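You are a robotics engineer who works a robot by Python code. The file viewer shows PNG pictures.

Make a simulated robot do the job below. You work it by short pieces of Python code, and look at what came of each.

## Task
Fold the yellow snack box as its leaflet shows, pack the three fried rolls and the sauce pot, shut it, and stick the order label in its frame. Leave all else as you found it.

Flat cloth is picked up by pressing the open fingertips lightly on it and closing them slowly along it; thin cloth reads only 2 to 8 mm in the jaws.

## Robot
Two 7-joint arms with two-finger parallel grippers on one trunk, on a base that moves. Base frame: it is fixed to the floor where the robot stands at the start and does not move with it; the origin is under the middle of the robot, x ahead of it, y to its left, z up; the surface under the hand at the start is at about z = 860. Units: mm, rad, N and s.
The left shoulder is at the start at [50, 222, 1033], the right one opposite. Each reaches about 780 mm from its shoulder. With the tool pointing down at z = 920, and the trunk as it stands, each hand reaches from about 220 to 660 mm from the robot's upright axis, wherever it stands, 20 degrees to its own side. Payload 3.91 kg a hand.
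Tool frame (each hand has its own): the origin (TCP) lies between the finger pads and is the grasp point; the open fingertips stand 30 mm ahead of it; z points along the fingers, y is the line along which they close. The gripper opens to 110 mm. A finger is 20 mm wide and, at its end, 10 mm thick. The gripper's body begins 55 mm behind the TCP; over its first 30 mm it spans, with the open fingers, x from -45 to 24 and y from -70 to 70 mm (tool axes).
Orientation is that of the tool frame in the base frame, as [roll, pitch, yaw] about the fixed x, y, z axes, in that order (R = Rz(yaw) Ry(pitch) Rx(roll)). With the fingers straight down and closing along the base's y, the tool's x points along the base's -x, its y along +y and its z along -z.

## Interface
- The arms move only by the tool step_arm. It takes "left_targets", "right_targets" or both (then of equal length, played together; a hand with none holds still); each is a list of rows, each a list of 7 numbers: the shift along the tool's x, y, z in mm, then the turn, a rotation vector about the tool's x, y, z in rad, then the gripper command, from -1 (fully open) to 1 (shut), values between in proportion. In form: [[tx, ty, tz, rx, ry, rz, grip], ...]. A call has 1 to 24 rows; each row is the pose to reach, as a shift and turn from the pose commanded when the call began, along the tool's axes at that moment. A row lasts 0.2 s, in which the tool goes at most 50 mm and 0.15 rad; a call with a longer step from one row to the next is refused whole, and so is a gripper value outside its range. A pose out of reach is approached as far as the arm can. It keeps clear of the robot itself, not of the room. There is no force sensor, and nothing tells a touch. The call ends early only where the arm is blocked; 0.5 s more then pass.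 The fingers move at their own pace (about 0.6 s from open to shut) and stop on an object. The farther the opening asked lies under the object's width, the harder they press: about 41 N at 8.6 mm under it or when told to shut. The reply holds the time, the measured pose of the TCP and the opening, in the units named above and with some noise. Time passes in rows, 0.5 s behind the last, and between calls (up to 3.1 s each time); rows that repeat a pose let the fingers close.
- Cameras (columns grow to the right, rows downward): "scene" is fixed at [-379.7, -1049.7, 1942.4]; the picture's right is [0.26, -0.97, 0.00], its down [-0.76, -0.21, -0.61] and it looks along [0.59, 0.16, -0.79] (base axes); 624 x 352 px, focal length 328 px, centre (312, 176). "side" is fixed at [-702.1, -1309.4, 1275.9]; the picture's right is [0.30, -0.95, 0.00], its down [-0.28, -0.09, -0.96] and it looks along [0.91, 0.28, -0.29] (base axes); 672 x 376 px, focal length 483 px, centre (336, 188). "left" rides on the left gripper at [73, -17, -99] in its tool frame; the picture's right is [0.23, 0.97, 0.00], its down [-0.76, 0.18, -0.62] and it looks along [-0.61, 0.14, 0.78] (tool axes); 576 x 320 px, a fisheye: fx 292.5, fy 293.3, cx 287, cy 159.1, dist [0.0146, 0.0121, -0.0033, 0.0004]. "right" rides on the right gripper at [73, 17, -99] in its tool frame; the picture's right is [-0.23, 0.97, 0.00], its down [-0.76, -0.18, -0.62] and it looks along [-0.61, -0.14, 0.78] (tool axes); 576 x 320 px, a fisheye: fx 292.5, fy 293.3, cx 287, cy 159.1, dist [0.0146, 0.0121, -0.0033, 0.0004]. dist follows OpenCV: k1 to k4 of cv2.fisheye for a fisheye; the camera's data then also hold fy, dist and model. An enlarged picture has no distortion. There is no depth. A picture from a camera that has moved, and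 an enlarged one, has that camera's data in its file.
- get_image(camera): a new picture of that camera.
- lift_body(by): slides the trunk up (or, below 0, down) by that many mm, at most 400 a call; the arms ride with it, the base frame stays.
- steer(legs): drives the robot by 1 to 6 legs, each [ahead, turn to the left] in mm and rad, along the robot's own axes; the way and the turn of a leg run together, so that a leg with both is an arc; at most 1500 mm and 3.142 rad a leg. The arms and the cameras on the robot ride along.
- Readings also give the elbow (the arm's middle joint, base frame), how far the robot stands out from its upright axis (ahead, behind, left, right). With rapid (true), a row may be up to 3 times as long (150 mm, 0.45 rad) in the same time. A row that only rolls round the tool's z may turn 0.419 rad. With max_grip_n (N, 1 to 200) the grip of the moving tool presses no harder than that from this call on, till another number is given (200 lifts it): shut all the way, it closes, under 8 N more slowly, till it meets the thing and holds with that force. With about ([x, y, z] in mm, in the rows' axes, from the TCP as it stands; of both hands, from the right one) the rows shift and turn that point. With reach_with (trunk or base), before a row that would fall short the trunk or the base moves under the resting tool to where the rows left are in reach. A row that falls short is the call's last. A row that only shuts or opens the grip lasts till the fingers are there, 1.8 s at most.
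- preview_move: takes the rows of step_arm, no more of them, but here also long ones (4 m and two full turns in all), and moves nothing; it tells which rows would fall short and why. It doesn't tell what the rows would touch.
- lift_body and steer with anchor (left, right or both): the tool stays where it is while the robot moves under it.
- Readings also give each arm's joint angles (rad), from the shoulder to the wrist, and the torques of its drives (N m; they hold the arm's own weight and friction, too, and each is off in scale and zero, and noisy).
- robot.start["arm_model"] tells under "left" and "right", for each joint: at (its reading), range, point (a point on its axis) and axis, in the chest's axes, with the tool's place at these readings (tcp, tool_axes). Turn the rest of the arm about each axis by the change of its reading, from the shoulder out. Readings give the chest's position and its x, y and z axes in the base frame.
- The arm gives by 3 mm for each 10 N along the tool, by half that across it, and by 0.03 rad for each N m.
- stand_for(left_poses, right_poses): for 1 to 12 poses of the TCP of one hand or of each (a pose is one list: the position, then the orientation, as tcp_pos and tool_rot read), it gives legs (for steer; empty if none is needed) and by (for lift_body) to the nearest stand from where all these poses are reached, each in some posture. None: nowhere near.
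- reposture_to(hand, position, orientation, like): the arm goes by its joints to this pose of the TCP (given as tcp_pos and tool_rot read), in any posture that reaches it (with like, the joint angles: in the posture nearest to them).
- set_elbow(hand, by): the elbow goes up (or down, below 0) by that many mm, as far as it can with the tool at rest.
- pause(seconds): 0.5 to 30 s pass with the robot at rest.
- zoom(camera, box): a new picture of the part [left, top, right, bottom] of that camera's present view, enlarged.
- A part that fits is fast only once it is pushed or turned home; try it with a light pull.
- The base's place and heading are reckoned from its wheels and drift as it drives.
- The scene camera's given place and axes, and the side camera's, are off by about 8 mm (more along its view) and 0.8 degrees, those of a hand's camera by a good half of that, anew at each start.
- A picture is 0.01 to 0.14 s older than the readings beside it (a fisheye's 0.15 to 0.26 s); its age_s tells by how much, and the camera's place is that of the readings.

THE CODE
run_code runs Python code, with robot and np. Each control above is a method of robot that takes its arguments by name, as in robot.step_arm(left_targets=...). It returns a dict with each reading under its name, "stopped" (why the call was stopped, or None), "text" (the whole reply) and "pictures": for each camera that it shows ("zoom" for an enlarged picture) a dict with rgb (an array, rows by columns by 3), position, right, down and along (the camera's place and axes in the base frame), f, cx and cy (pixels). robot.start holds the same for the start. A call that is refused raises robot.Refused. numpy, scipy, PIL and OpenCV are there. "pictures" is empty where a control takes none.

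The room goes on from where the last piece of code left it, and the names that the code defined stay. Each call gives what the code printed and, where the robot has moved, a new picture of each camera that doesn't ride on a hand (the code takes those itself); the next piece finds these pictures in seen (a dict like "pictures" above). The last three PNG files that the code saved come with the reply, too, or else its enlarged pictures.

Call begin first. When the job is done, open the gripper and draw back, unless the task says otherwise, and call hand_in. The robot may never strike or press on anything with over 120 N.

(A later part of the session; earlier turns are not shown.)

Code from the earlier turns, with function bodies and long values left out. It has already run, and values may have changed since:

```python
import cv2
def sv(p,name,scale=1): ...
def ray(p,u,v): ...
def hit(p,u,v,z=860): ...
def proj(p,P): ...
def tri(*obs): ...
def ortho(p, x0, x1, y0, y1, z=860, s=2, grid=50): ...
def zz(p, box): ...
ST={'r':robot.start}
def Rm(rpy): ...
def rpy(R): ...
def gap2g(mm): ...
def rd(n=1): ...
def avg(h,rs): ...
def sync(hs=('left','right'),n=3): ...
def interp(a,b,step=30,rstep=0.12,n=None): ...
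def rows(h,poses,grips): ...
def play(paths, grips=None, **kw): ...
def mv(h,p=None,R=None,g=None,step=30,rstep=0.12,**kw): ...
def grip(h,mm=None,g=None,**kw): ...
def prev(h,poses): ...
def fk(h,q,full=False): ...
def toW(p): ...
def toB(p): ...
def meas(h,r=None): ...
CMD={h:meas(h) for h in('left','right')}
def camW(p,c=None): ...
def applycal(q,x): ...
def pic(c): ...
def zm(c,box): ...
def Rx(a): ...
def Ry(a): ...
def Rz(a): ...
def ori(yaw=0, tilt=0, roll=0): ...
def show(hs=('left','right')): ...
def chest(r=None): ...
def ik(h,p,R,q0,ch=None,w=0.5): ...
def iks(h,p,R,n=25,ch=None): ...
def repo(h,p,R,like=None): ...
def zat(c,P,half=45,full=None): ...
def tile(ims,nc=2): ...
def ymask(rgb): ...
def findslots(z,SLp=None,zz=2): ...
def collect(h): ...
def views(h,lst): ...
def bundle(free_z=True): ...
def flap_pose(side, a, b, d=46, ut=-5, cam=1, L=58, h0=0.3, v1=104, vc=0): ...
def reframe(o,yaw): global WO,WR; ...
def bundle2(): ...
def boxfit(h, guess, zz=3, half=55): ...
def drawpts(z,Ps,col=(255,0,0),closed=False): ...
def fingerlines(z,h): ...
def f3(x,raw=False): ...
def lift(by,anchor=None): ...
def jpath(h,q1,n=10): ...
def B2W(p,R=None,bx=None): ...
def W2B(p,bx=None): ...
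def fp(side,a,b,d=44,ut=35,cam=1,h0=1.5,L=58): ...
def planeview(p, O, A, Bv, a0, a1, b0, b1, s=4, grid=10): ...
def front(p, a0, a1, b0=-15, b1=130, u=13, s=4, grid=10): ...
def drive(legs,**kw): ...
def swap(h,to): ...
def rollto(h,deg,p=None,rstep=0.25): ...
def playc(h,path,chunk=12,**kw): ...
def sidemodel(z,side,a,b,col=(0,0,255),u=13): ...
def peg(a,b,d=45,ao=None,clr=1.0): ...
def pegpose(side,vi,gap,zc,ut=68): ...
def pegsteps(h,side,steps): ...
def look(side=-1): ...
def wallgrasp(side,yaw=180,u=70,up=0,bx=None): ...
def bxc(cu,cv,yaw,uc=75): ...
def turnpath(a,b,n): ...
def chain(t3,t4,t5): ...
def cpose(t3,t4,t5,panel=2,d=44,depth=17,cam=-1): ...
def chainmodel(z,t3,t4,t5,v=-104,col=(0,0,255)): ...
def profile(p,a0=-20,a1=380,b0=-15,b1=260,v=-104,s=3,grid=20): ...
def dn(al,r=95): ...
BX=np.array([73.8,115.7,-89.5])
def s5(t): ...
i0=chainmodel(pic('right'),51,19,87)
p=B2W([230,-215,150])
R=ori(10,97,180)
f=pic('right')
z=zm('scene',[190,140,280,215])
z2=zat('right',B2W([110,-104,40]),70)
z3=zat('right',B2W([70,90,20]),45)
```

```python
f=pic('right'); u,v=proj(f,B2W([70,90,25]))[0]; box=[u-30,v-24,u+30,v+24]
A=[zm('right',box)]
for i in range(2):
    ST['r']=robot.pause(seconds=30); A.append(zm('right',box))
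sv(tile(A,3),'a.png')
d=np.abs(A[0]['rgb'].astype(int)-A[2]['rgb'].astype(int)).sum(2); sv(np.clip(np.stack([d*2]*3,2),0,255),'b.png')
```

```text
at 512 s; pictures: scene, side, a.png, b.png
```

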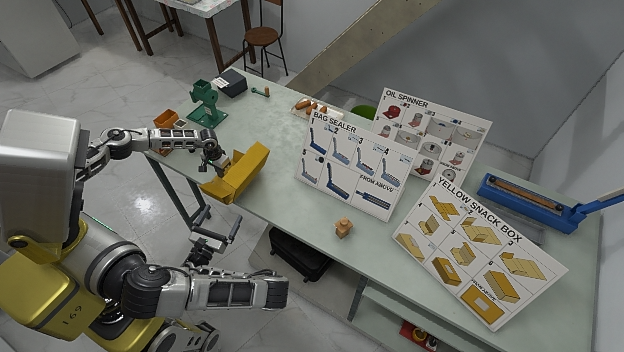

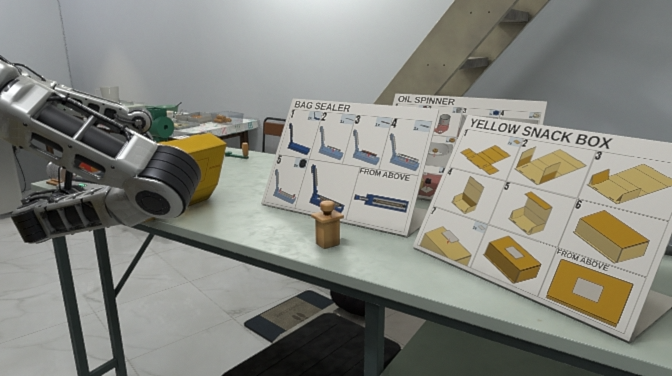

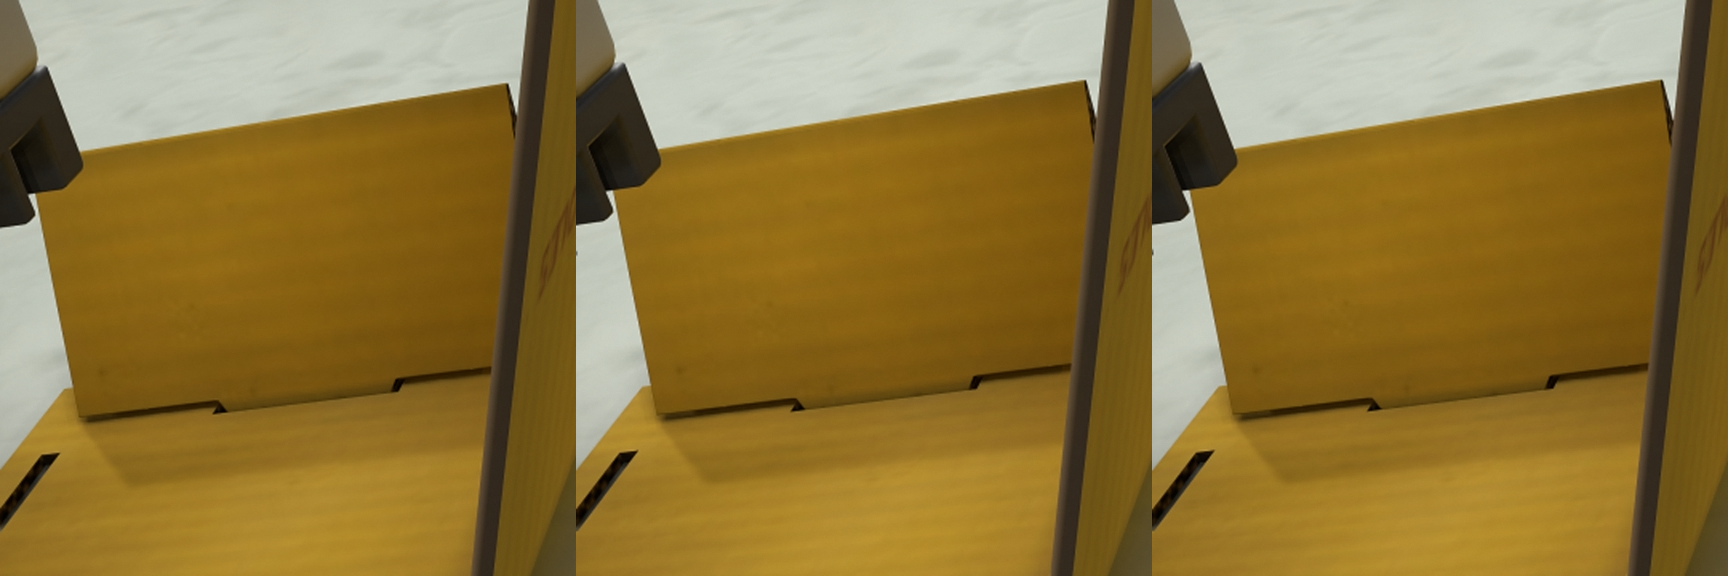

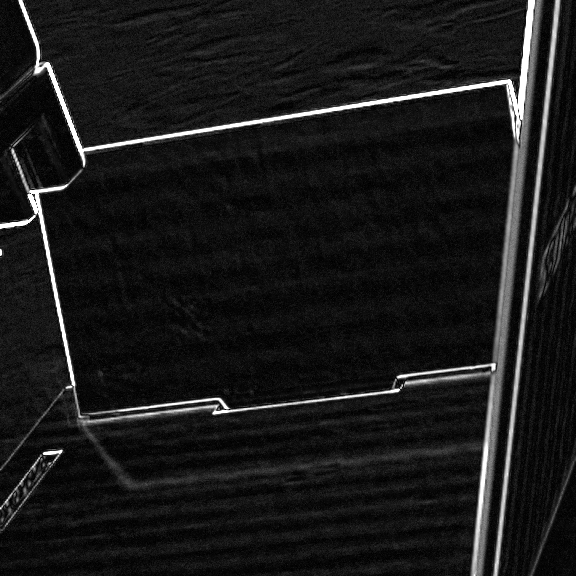

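```python
for i in range(2):
    ST['r']=robot.pause(seconds=30); A.append(zm('right',box))
def shift(a,b,roi):
    x0,y0,x1,y1=roi; g=lambda z:cv2.GaussianBlur(z['rgb'][...,1].astype(np.float32),(0,0),1.2)
    Wm=np.array([[1,0,x0],[0,1,y0]],np.float32)
    _,Wm=cv2.findTransformECC(g(a)[y0:y1,x0:x1],g(b),Wm,cv2.MOTION_TRANSLATION,(3,200,1e-7),None,1); return Wm[:,2]-[x0,y0]
for a in A[1:]:
    s0=shift(A[0],a,(8,440,80,520)); 
    print('base',np.round(s0,2).tolist(),'apex',np.round(shift(A[0],a,(470,65,517,110))-s0,2).tolist(),'corner',np.round(shift(A[0],a,(70,398,120,425))-s0,2).tolist(),'tab',np.round(shift(A[0],a,(385,365,430,384))-s0,2).tolist())
sv(np.zeros((8,8,3)),'z.png')
```

```text
base [2.09, -2.17] apex [-0.1, -0.91] corner [-0.31, 0.09] tab [-0.15, -0.47]
base [2.59, -2.48] apex [-0.09, -1.0] corner [-0.61, 0.32] tab [-0.48, -0.34]
base [2.89, -2.67] apex [-0.01, -1.12] corner [-0.81, 0.49] tab [-0.71, -0.25]
base [3.16, -2.9] apex [-0.02, -1.2] corner [-1.07, 0.72] tab [-1.03, -0.14]
at 572 s; pictures: scene, side, z.png
```

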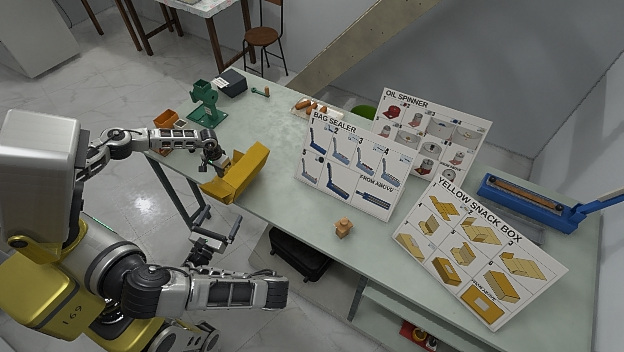

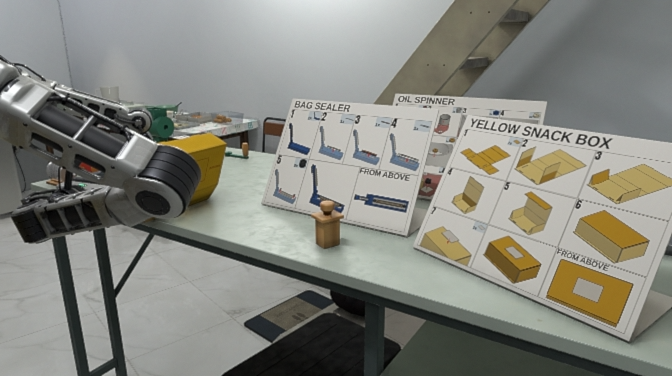

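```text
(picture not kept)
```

```python
mv('right',[-160,-268,90],flap_pose(-1,0,0,cam=-1)[1],g=gap2g(50))
mv('left',[72,97.5,40],step=3); rd(); i0=zm('side',[100,100,290,250])
mv('left',[72,100,110],step=10); mv('left',[-10,130,200],ori(0,0),g=-1); rd()
swap('right','top'); show()
b=boxfit('left',BX); sv(tile([i0,zm('side',[90,150,220,230]),pic('left')]),'a.png',1.3)
```

```text
left p [ -9.2 130.3 197.9] err [ 0.8  0.3 -2.1] rot err [ 0.2 -0.2 -0.1] gap 109.9 q [1.8, 0.53, -1.83, 1.58, -1.37, 1.43, -2.15] elb [-182.6  356.9  423. ]
right p [-158.4 -260.2  259.2] err [0. 0. 0.] rot err [0. 0. 0.] gap 49.7 q [1.89, 1.23, -1.61, 2.24, -1.33, 1.71, -2.1] elb [-317.2 -493.2  404. ]
t 586.5 chest [-488.3   -2.2  367.9] head -0.1 out [527.0, 293.0, 425.0, 557.0] stopped None
box [75.09, 117.92, -88.96] slots [2, 3] res [-0.5 -0.   0.5  0. ]
at 586 s; pictures: scene, side, a.png
```

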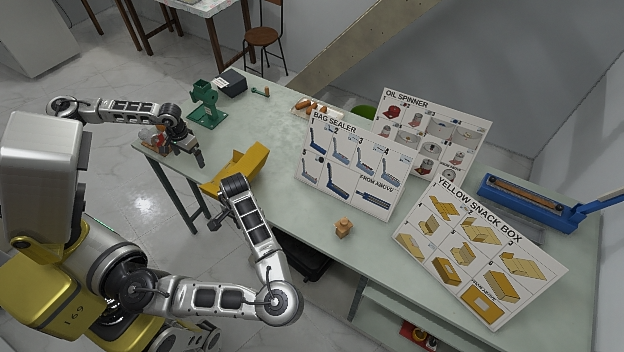

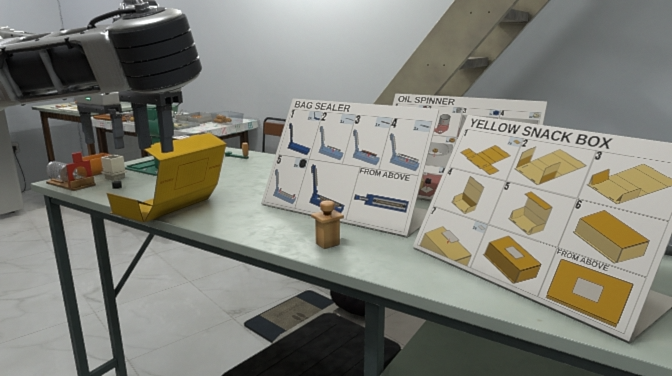

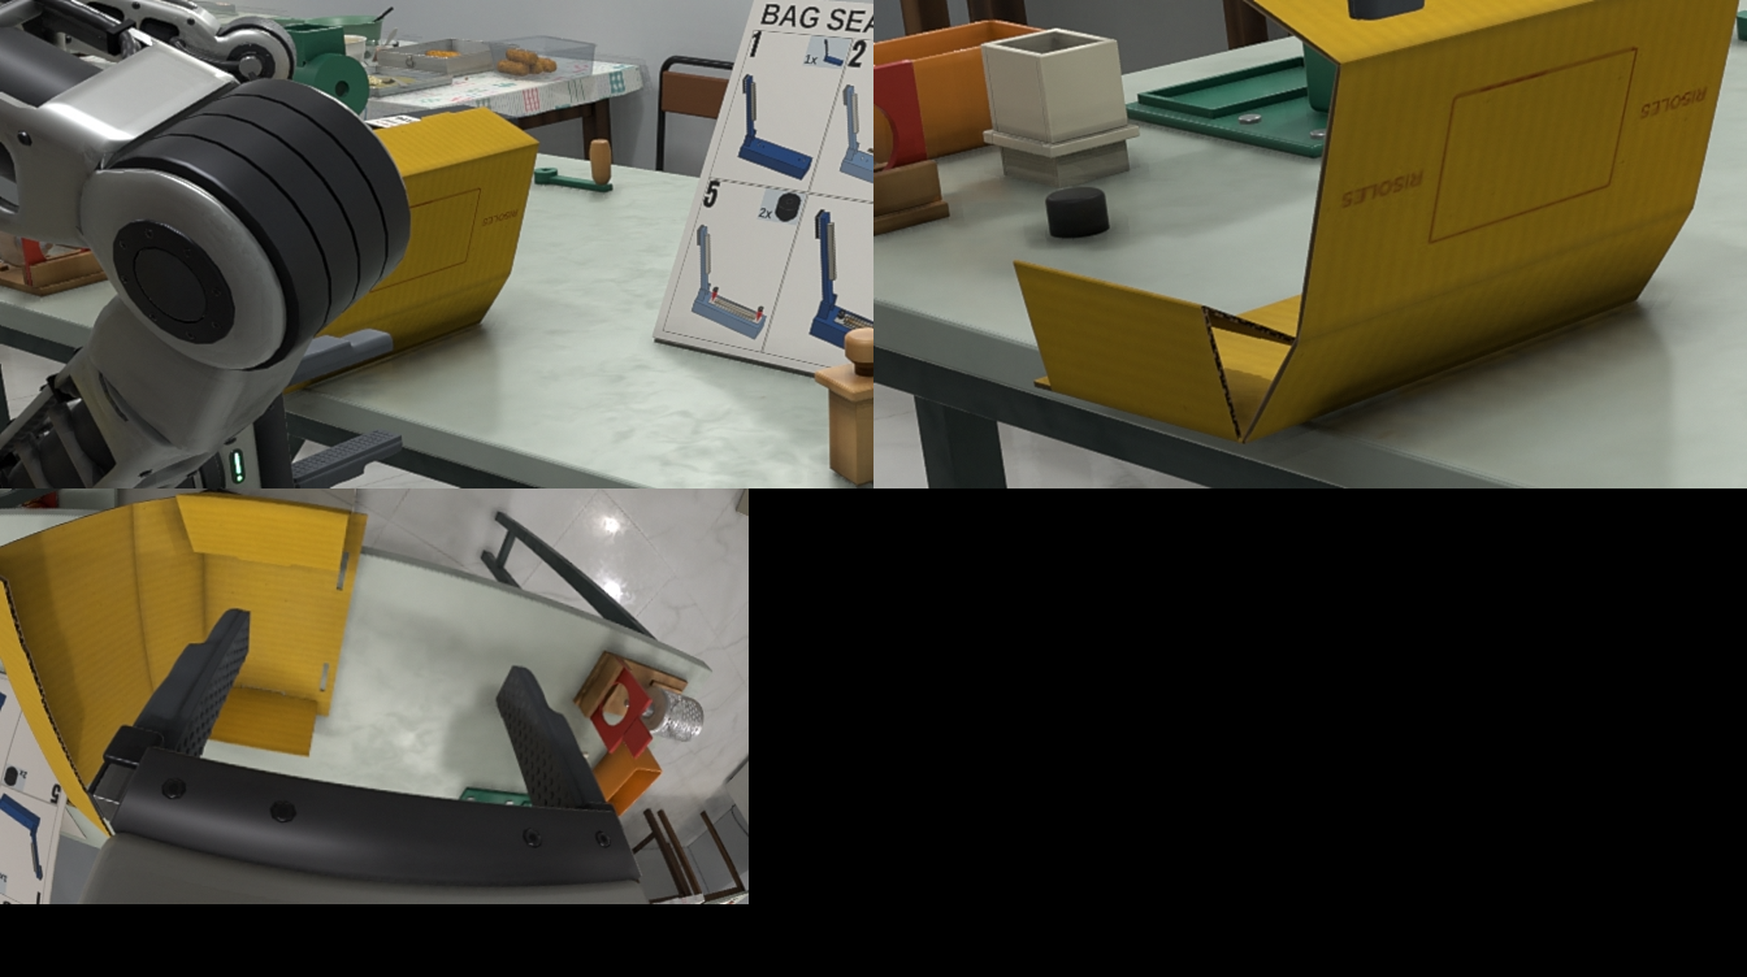

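```python
BX=b
mv('left',[-60,160,250]); drive([[70,0]]); lift(-40); mv('left',[-10,130,200],ori(0,0)); rd()
b=boxfit('left',BX); BX=b
c=B2W([50,48,0]); mv('left',[c[0],c[1]+20,130],g=1); mv('left',[c[0],c[1],40],step=20); mv('left',[c[0],c[1],27],step=3)
def wpush(a,r=45,back=0,u=70):
    ar=np.radians(a); s=-r*np.cos(ar)-1.4*np.sin(ar)-back; z=1.5+r*np.sin(ar)-1.4*np.cos(ar)
    return B2W([u,-104+s-28.3,z+14.1],ori(90,45))
p,R=wpush(79,back=25)
print(prev('right',interp(CMD['right'],(p+[0,-60,60],R),n=6)+[(p,R),wpush(138)]))
show()
```

```text
box [74.39, 117.02, -89.02] slots [2, 3] res [-0.5 -0.   0.5  0. ]
every row is in reach
left p [122.8  68.9  33.9] err [-0.4  1.1  6.9] rot err [ 0.1 -0.4  0.1] gap 28.0 q [1.51, 0.18, -1.88, 1.03, -1.45, 1.26, -2.31] elb [-76.3 258.5 305.4]
right p [ -91.4 -258.7  220.6] err [-2.1  0.3  0.7] rot err [ 0.1 -0.1 -0.1] gap 49.7 q [1.87, 1.23, -1.59, 2.24, -1.32, 1.71, -2.1] elb [-251.9 -494.4  364. ]
t 597.1 chest [-421.1   -1.3  327.3] head -0.1 out [591.0, 293.0, 328.0, 557.0] stopped None
at 597 s; pictures: scene, side, 773_zoom.png, 774_zoom.png, 775_zoom.png
```

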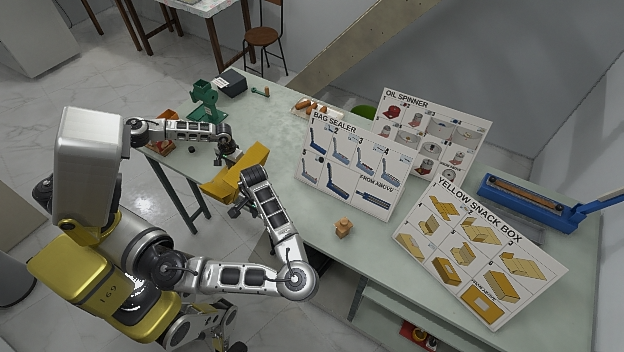

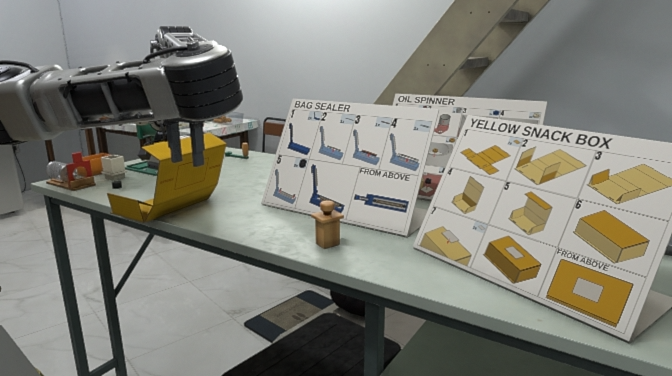

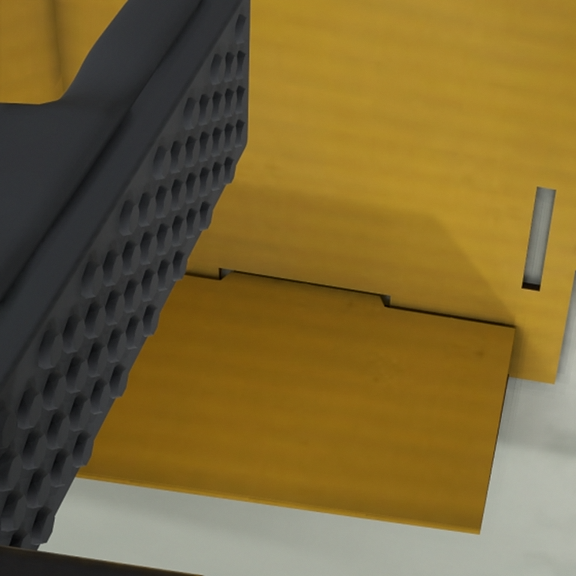

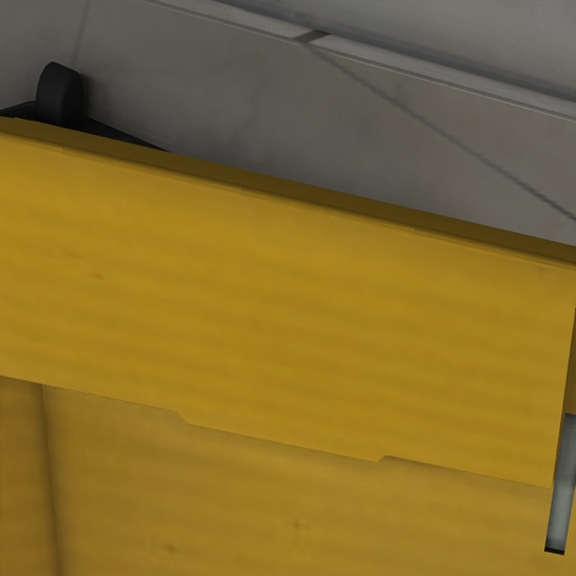

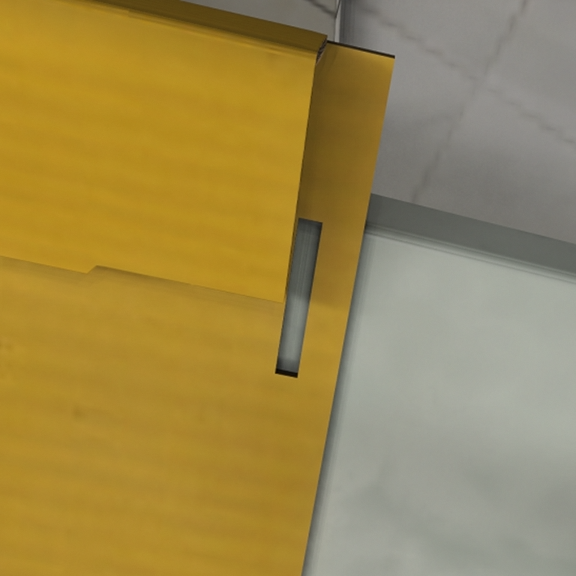

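```python
mv('right',p+[-10,-60,60],R,g=1); mv('right',p,R,step=20); rd(); i0=zm('side',[90,150,220,230])
playc('right',interp(CMD['right'],wpush(79),step=6)+[wpush(a) for a in np.arange(83,116,4)],20); rd(); show()
sv(tile([i0,zm('side',[90,150,220,230]),pic('right'),zm('scene',[190,140,280,215])]),'a.png',1.3)
```

```text
STOP None | time: 600.3
left_tcp_pos: [368.0, -505.8, 893.7]
left_tool_rot: [3.14, 0.006, 2.883]
left_finger_gap: 1.0
left_joint angles: [1.52, 0.176, -1.883, 1.033, -1.452, 1.269, -2.304]
left_joint torques: [6.52, -0.6, 1.05, -0.3, -0.01, -0.43, 0.11]
left_elbow: [222.4, -271.0, 1165.7]
right_tcp_pos: [103.6, -652.1, 1032.0]
right_tool_rot: [-3.141, 0.374, 2.883]
right_finger_gap: 27.1
right_joint angles: [1.792, 0.845, -1.681, 2.505, -1.81, 1.525, -1.459]
right_joint torques: [7.73, -0.96, 3.07, -0.55, -0.27, 0.1, -0.01]
right_elbow: [-30.7, -914.8, 1232.3]
right hand out of reach, approached as far as
Traceback (most recent call last):
  File "code73", line 2, in <module>
    mv('right',p+[-10,-60,60],R,g=1); mv('right',p,R,step=20); rd(); i0=zm('side',[90,150,220,230])
    ~~^^^^^^^^^^^^^^^^^^^^^^^^^^^^^^
  File "code8", line 50, in mv
    return play({h:interp(CMD[h],(p,R),step,rstep)},{} if g is None else {h:g},**kw)
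  File "code8", line 46, in play
    raise RuntimeError('stopped')
RuntimeError: stopped
at 600 s; pictures: scene, side
```

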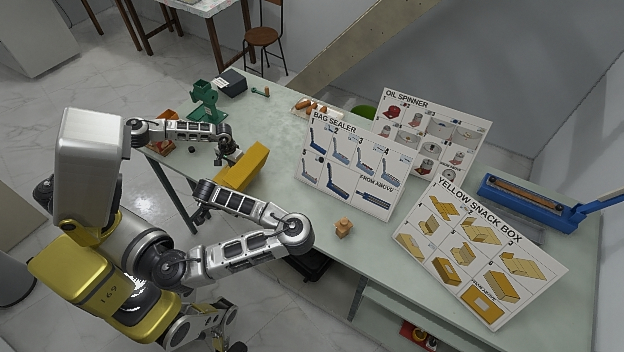

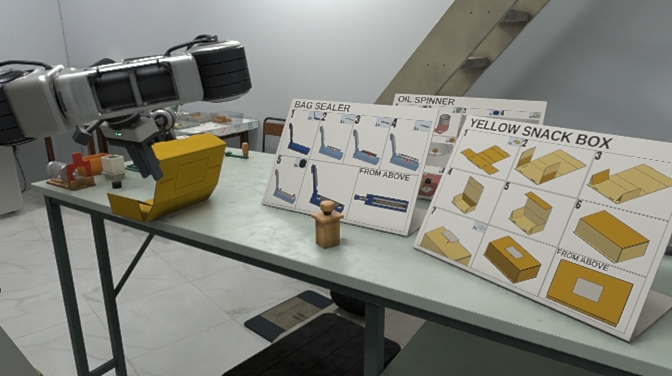

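```python
show(['right'])
w1=(np.array([-90,20,110.]),ori(1,24)); pth=interp(CMD['right'],w1,step=20)+interp(w1,(p,R),step=20)
t=prev('right',pth); print(t)
if 'every' in t:
    playc('right',pth,20); rd(); i0=zm('side',[90,150,220,230])
    playc('right',interp(CMD['right'],wpush(79),step=6)+[wpush(a) for a in np.arange(83,116,4)],20); rd(); show()
    sv(tile([i0,zm('side',[90,150,220,230]),pic('right'),zm('scene',[190,140,280,215])]),'a.png',1.3)
```

```text
right p [ -94.2 -141.4  172. ] err [0. 0. 0.] rot err [0. 0. 0.] gap 27.1 q [1.79, 0.84, -1.68, 2.5, -1.81, 1.52, -1.46] elb [-155.7 -429.9  372.3]
t 600.3 chest [-420.5   -1.7  326.5] head -0.1 out [591.0, 293.0, 328.0, 493.0] stopped None
every row is in reach
left p [123.2  69.6  32. ] err [-0.   1.8  5. ] rot err [ 0.1 -0.5  0.3] gap 0.9 q [1.52, 0.18, -1.88, 1.03, -1.45, 1.27, -2.3] elb [-78.5 257.5 305.7]
right p [-38.7  44.9  58.3] err [ 0.2 -0.1  1.3] rot err [ 0.1 -0.3 -0. ] gap 1.0 q [1.57, -0.02, -2.05, 1.98, -2.46, 1.56, -0.94] elb [ -71.  -195.5  317.6]
t 609.0 chest [-420.6   -1.7  326.5] head -0.1 out [591.0, 293.0, 327.0, 293.0] stopped None
at 609 s; pictures: scene, side, a.png
```

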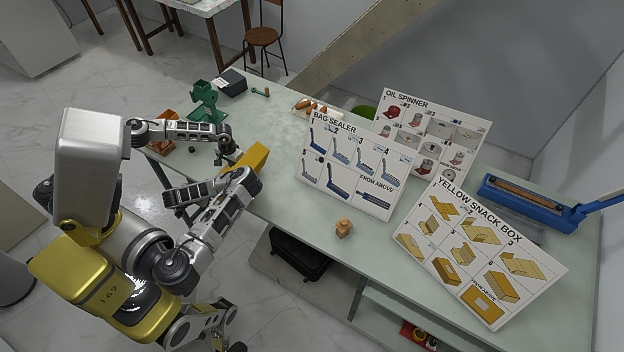

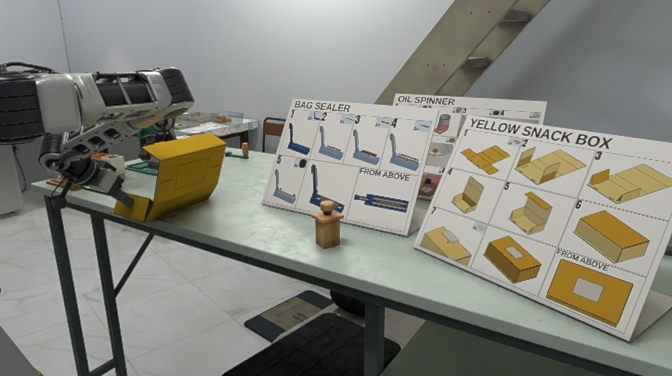

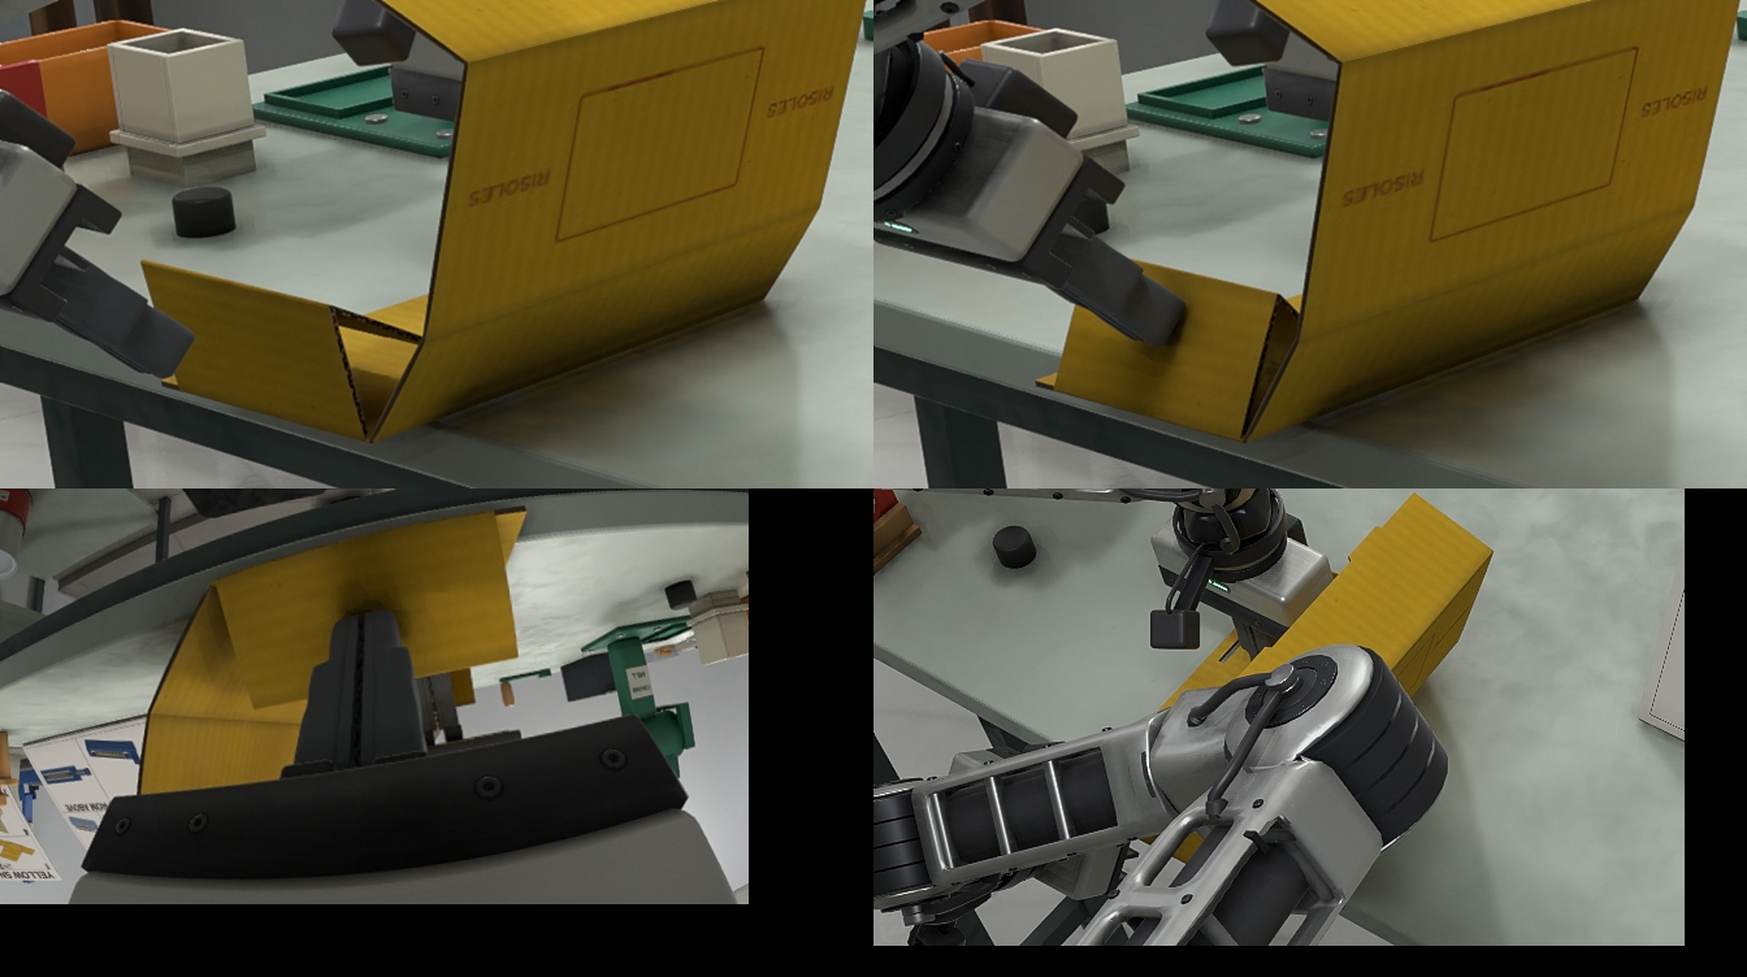

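```python
for a in(120,125,130,134,138):
    mv('right',*wpush(a),step=2); e=meas('right')[0]-CMD['right'][0]; print(a,e,ST['r']['right_joint torques'],meas('left')[0])
    if np.linalg.norm(e)>5: break
ims=[zm('side',[90,165,190,225]),pic('left')]
playc('right',[wpush(x) for x in np.arange(a-4,83,-4)]+[wpush(85,back=15)],20); rd(2)
ims+=[zm('side',[90,165,190,225]),pic('left')]
sv(tile(ims),'a.png',1.3)
```

```text
120 [-0.8  0.2  1.9] [9.48, 0.07, 3.2, -0.53, -0.56, 0.29, -0.14] [123.2  69.6  32. ]
125 [-0.6 -0.2  1.7] [8.76, 0.97, 2.77, -0.69, -0.38, 0.19, -0.17] [123.2  69.6  32. ]
130 [-0.6  0.1  2.4] [9.22, 0.81, 2.85, -0.52, -0.25, 0.38, -0.1] [123.2  69.6  32. ]
134 [ 0.3 -0.2  1.9] [9.15, 1.12, 2.89, -0.58, -0.3, 0.43, -0.11] [123.2  69.6  32. ]
138 [-1.3  0.2  2.7] [9.17, 1.61, 2.63, -1.08, -0.28, 0.32, -0.17] [123.2  69.6  32. ]
at 617 s; pictures: scene, side, a.png
```

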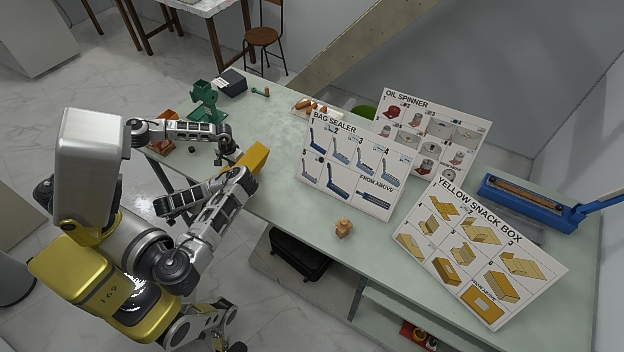

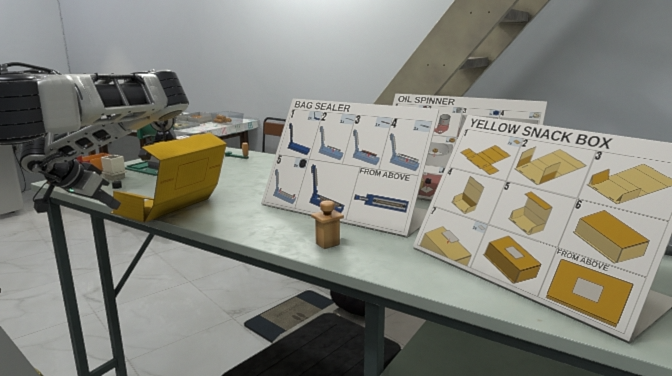

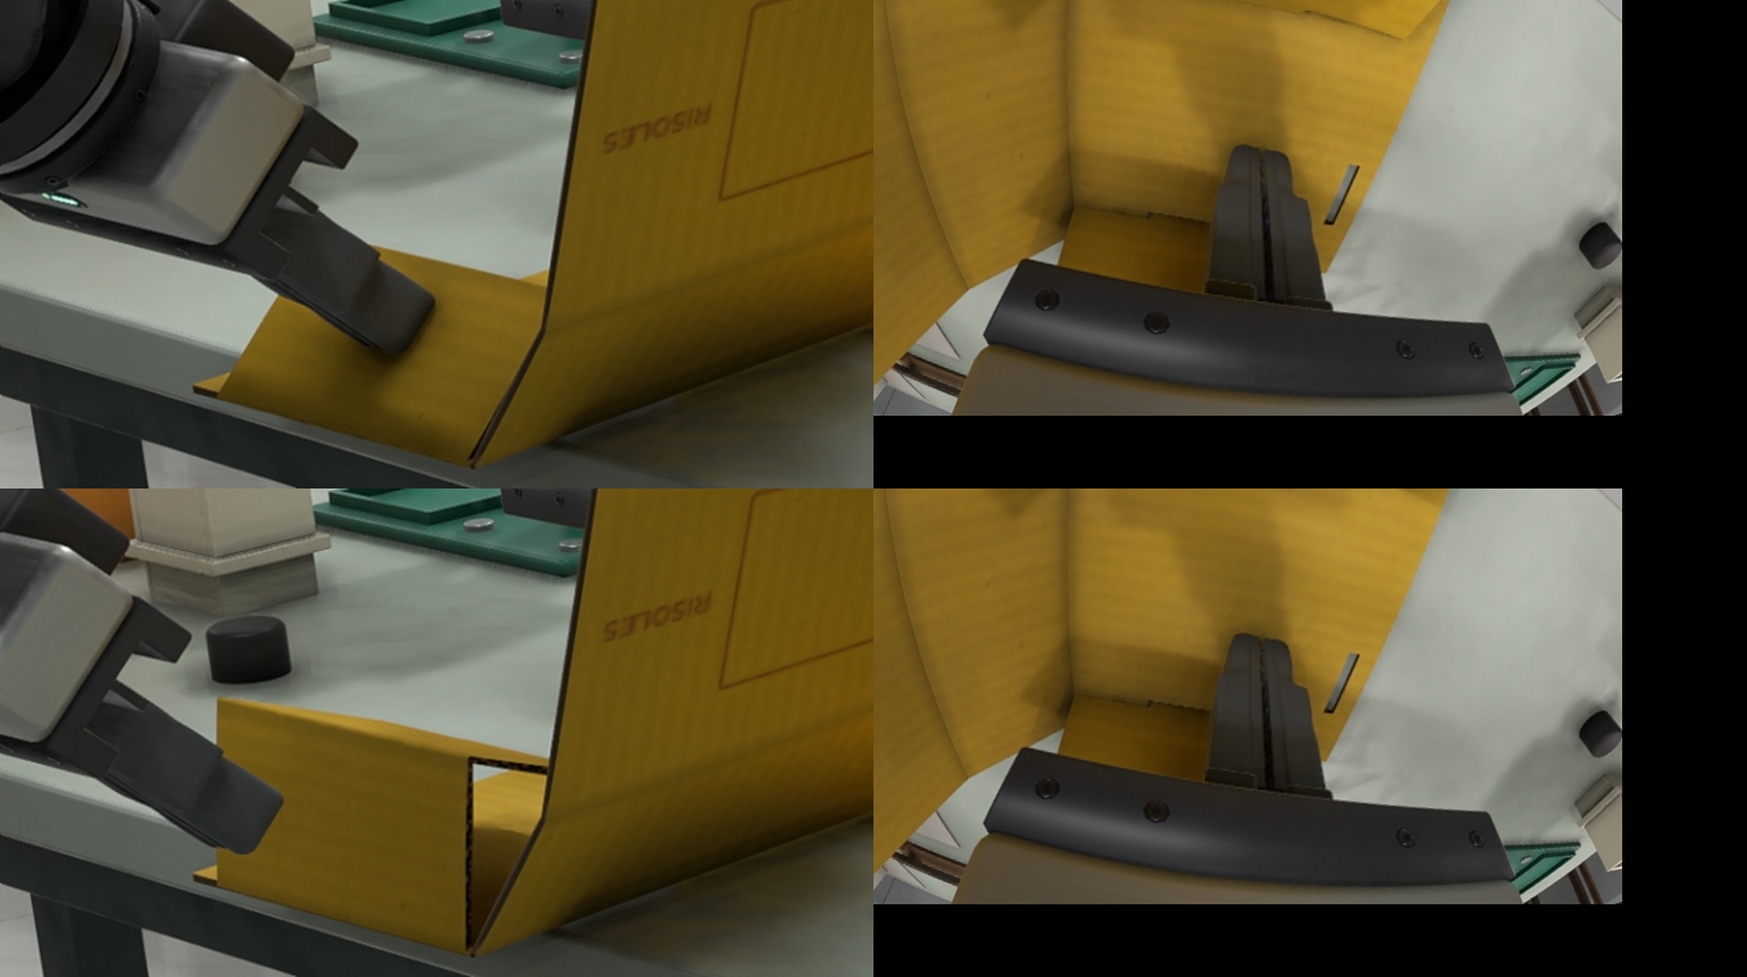

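```python
def endview(p,u=128.5,a0=-125,a1=-35,s=7,b0=-15,b1=80): return planeview(p,B2W([u,0,0]),Rz(BX[2])@[0,1,0],[0,0,1],a0,a1,b0,b1,s,10)
sv(endview(zm('side',[110,175,180,225])),'a.png')
```

```text
at 617 s; pictures: a.png
```

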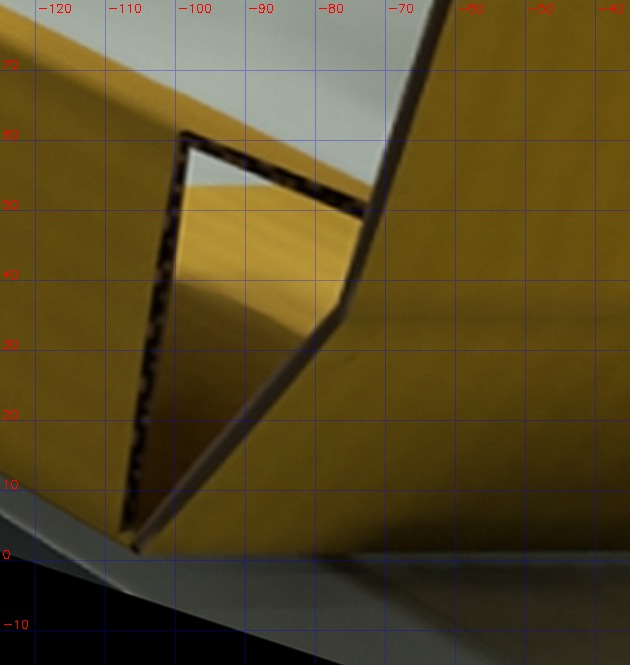

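```python
mv('right',[-95,30,120],ori(0,22),step=20)
mv('left',CMD['left'][0]+[0,0,1.5]); mv('left',CMD['left'][0]+[50,0,0],step=12); mv('left',CMD['left'][0]+[0,0,25],step=6); mv('left',[130,130,140]); mv('left',[40,150,200],ori(0,0),g=-1); rd(2)
BX=boxfit('left',BX+[42,0,0]); show(); sv(pic('left'),'a.png',2)
```

```text
box [116.09, 118.1, -90.56] slots [2, 3] res [-0.4  0.   0.4 -0. ]
left p [ 39.1 152.1 197.8] err [-0.9  2.1 -2.2] rot err [0.1 0.2 0.2] gap 109.8 q [1.88, 0.62, -1.78, 1.67, -1.32, 1.52, -2.14] elb [-132.6  380.2  400.3]
right p [-94.2  28.6 119.7] err [ 0.8 -1.4 -0.3] rot err [ 0.3 -0.   0.2] gap 1.0 q [1.64, 0.14, -1.73, 2.11, -1.94, 1.56, -1.13] elb [ -68.4 -239.8  341.8]
t 625.3 chest [-419.7   -1.5  326.3] head -0.1 out [508.0, 293.0, 447.0, 307.0] stopped None
at 625 s; pictures: scene, side, a.png
```

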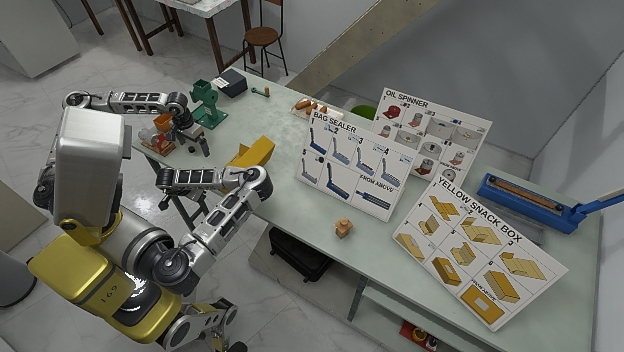

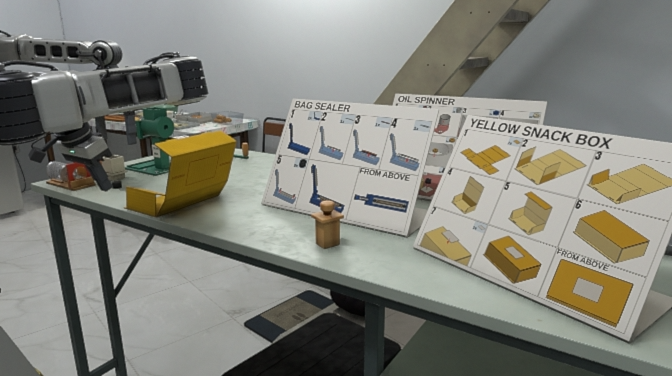

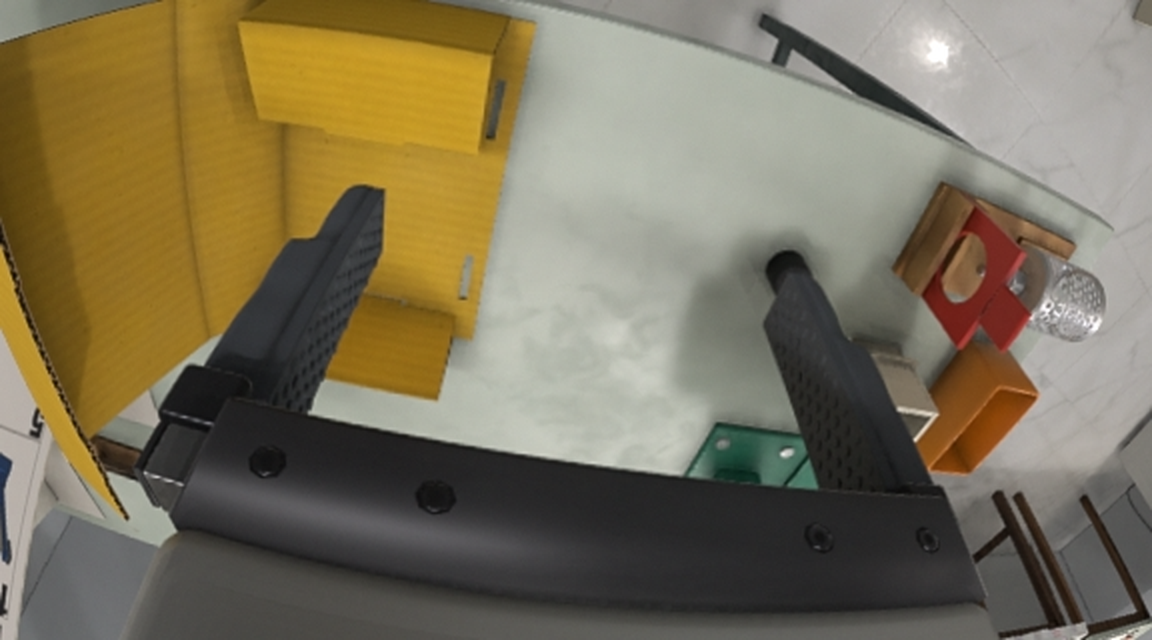

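```python
mv('left',[20,320,230])
def tpeg(side,vi,gap,zt,u=57,yaw=0,tilt=0):
    R=Rx(-side*tilt)@ori(yaw,0); return B2W(np.array([u,side*(vi+gap/2),zt])-30*R[:,2],R)
p,R=tpeg(-1,53,54,85); pth=interp(CMD['right'],(np.array([-70,65,125.]),R))+interp((np.array([-70,65,125.]),R),(p,R))
t=prev('right',pth); print(t)
if 'every' in t:
    grip('right',54,max_grip_n=20); playc('right',pth); mv('right',*tpeg(-1,53,54,46),step=10); rd(); show()
    sv(tile([endview(zm('side',[115,170,185,220]),a0=-135),pic('right')]),'a.png',1.2)
```

```text
every row is in reach
left p [ 18.7 320.4 226.2] err [-1.3  0.4 -3.8] rot err [0.1 0.2 0.2] gap 109.8 q [1.98, 1.05, -1.81, 1.71, -1.36, 1.66, -2.51] elb [-224.4  471.6  389.6]
right p [35.7 62.2 76.7] err [0.1 0.4 0.7] rot err [ 0.1 -0.1  0.1] gap 54.1 q [1.41, 0.02, -1.55, 1.26, -1.74, 1.53, -0.31] elb [ -73.1 -205.5  279. ]
t 634.5 chest [-418.9   -0.6  328.3] head -0.1 out [512.0, 293.0, 538.0, 293.0] stopped None
at 635 s; pictures: scene, side, a.png
```

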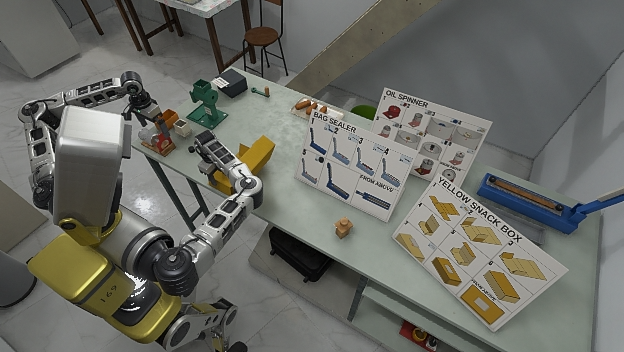

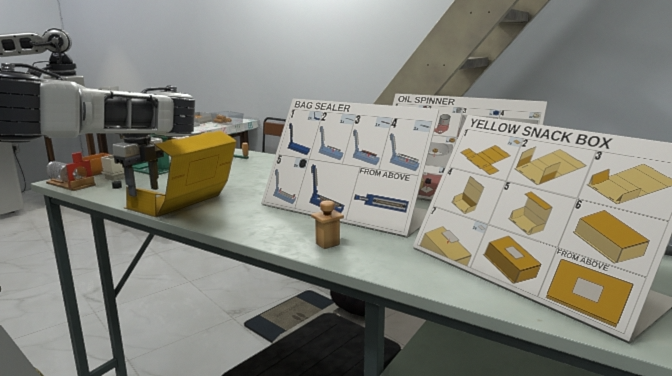

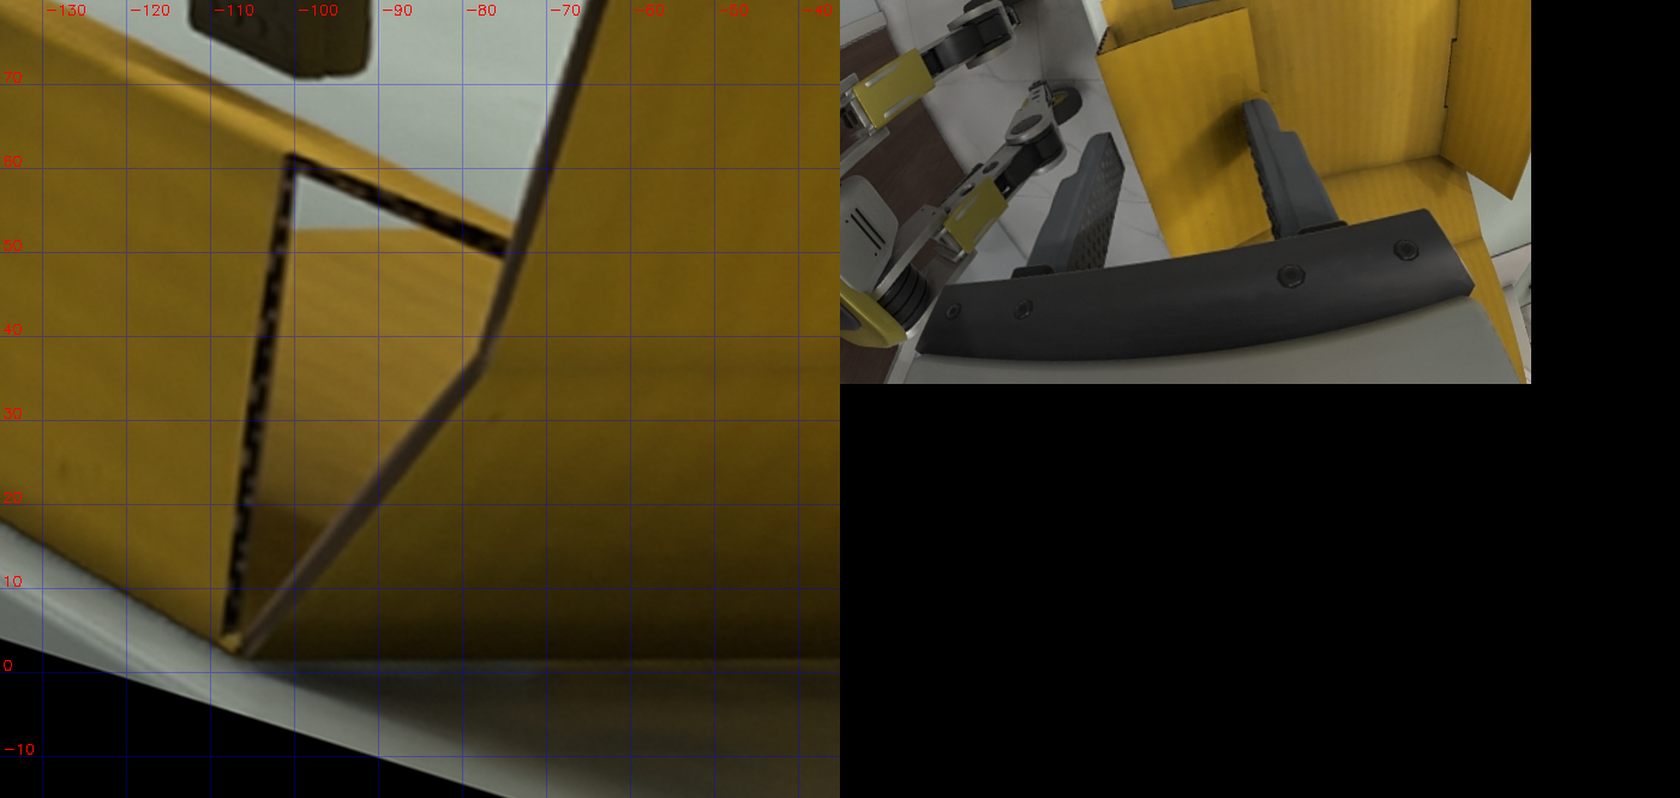

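```python
def tsteps(h,side,steps,**kw):
    for vi,gap,zt in steps:
        play({h:interp(CMD[h],tpeg(side,vi,gap,zt,**kw),step=3)},{h:gap2g(gap)}); rd()
tsteps('right',-1,[(56,48,44),(58,44.5,38),(62,41,32.5),(66.5,37.5,28)]); i0=endview(zm('side',[115,170,185,220]),a0=-135); j0=pic('right')
tsteps('right',-1,[(71.5,34,24.5),(76.5,30.5,21.5),(81.5,27,19)]); rd(); show(['right'])
sv(tile([i0,j0,endview(zm('side',[115,170,185,220]),a0=-135),pic('right')]),'a.png',1.1)
```

```text
right p [20.2 62.  52.7] err [-0.4 -0.   3.7] rot err [-0.1 -0.1  0.3] gap 26.9 q [1.36, 0.03, -1.58, 1.31, -1.77, 1.5, -0.26] elb [ -74.6 -211.1  267.9]
t 643.9 chest [-419.1   -0.6  328.3] head -0.1 out [497.0, 293.0, 538.0, 293.0] stopped None
at 644 s; pictures: scene, side, a.png
```

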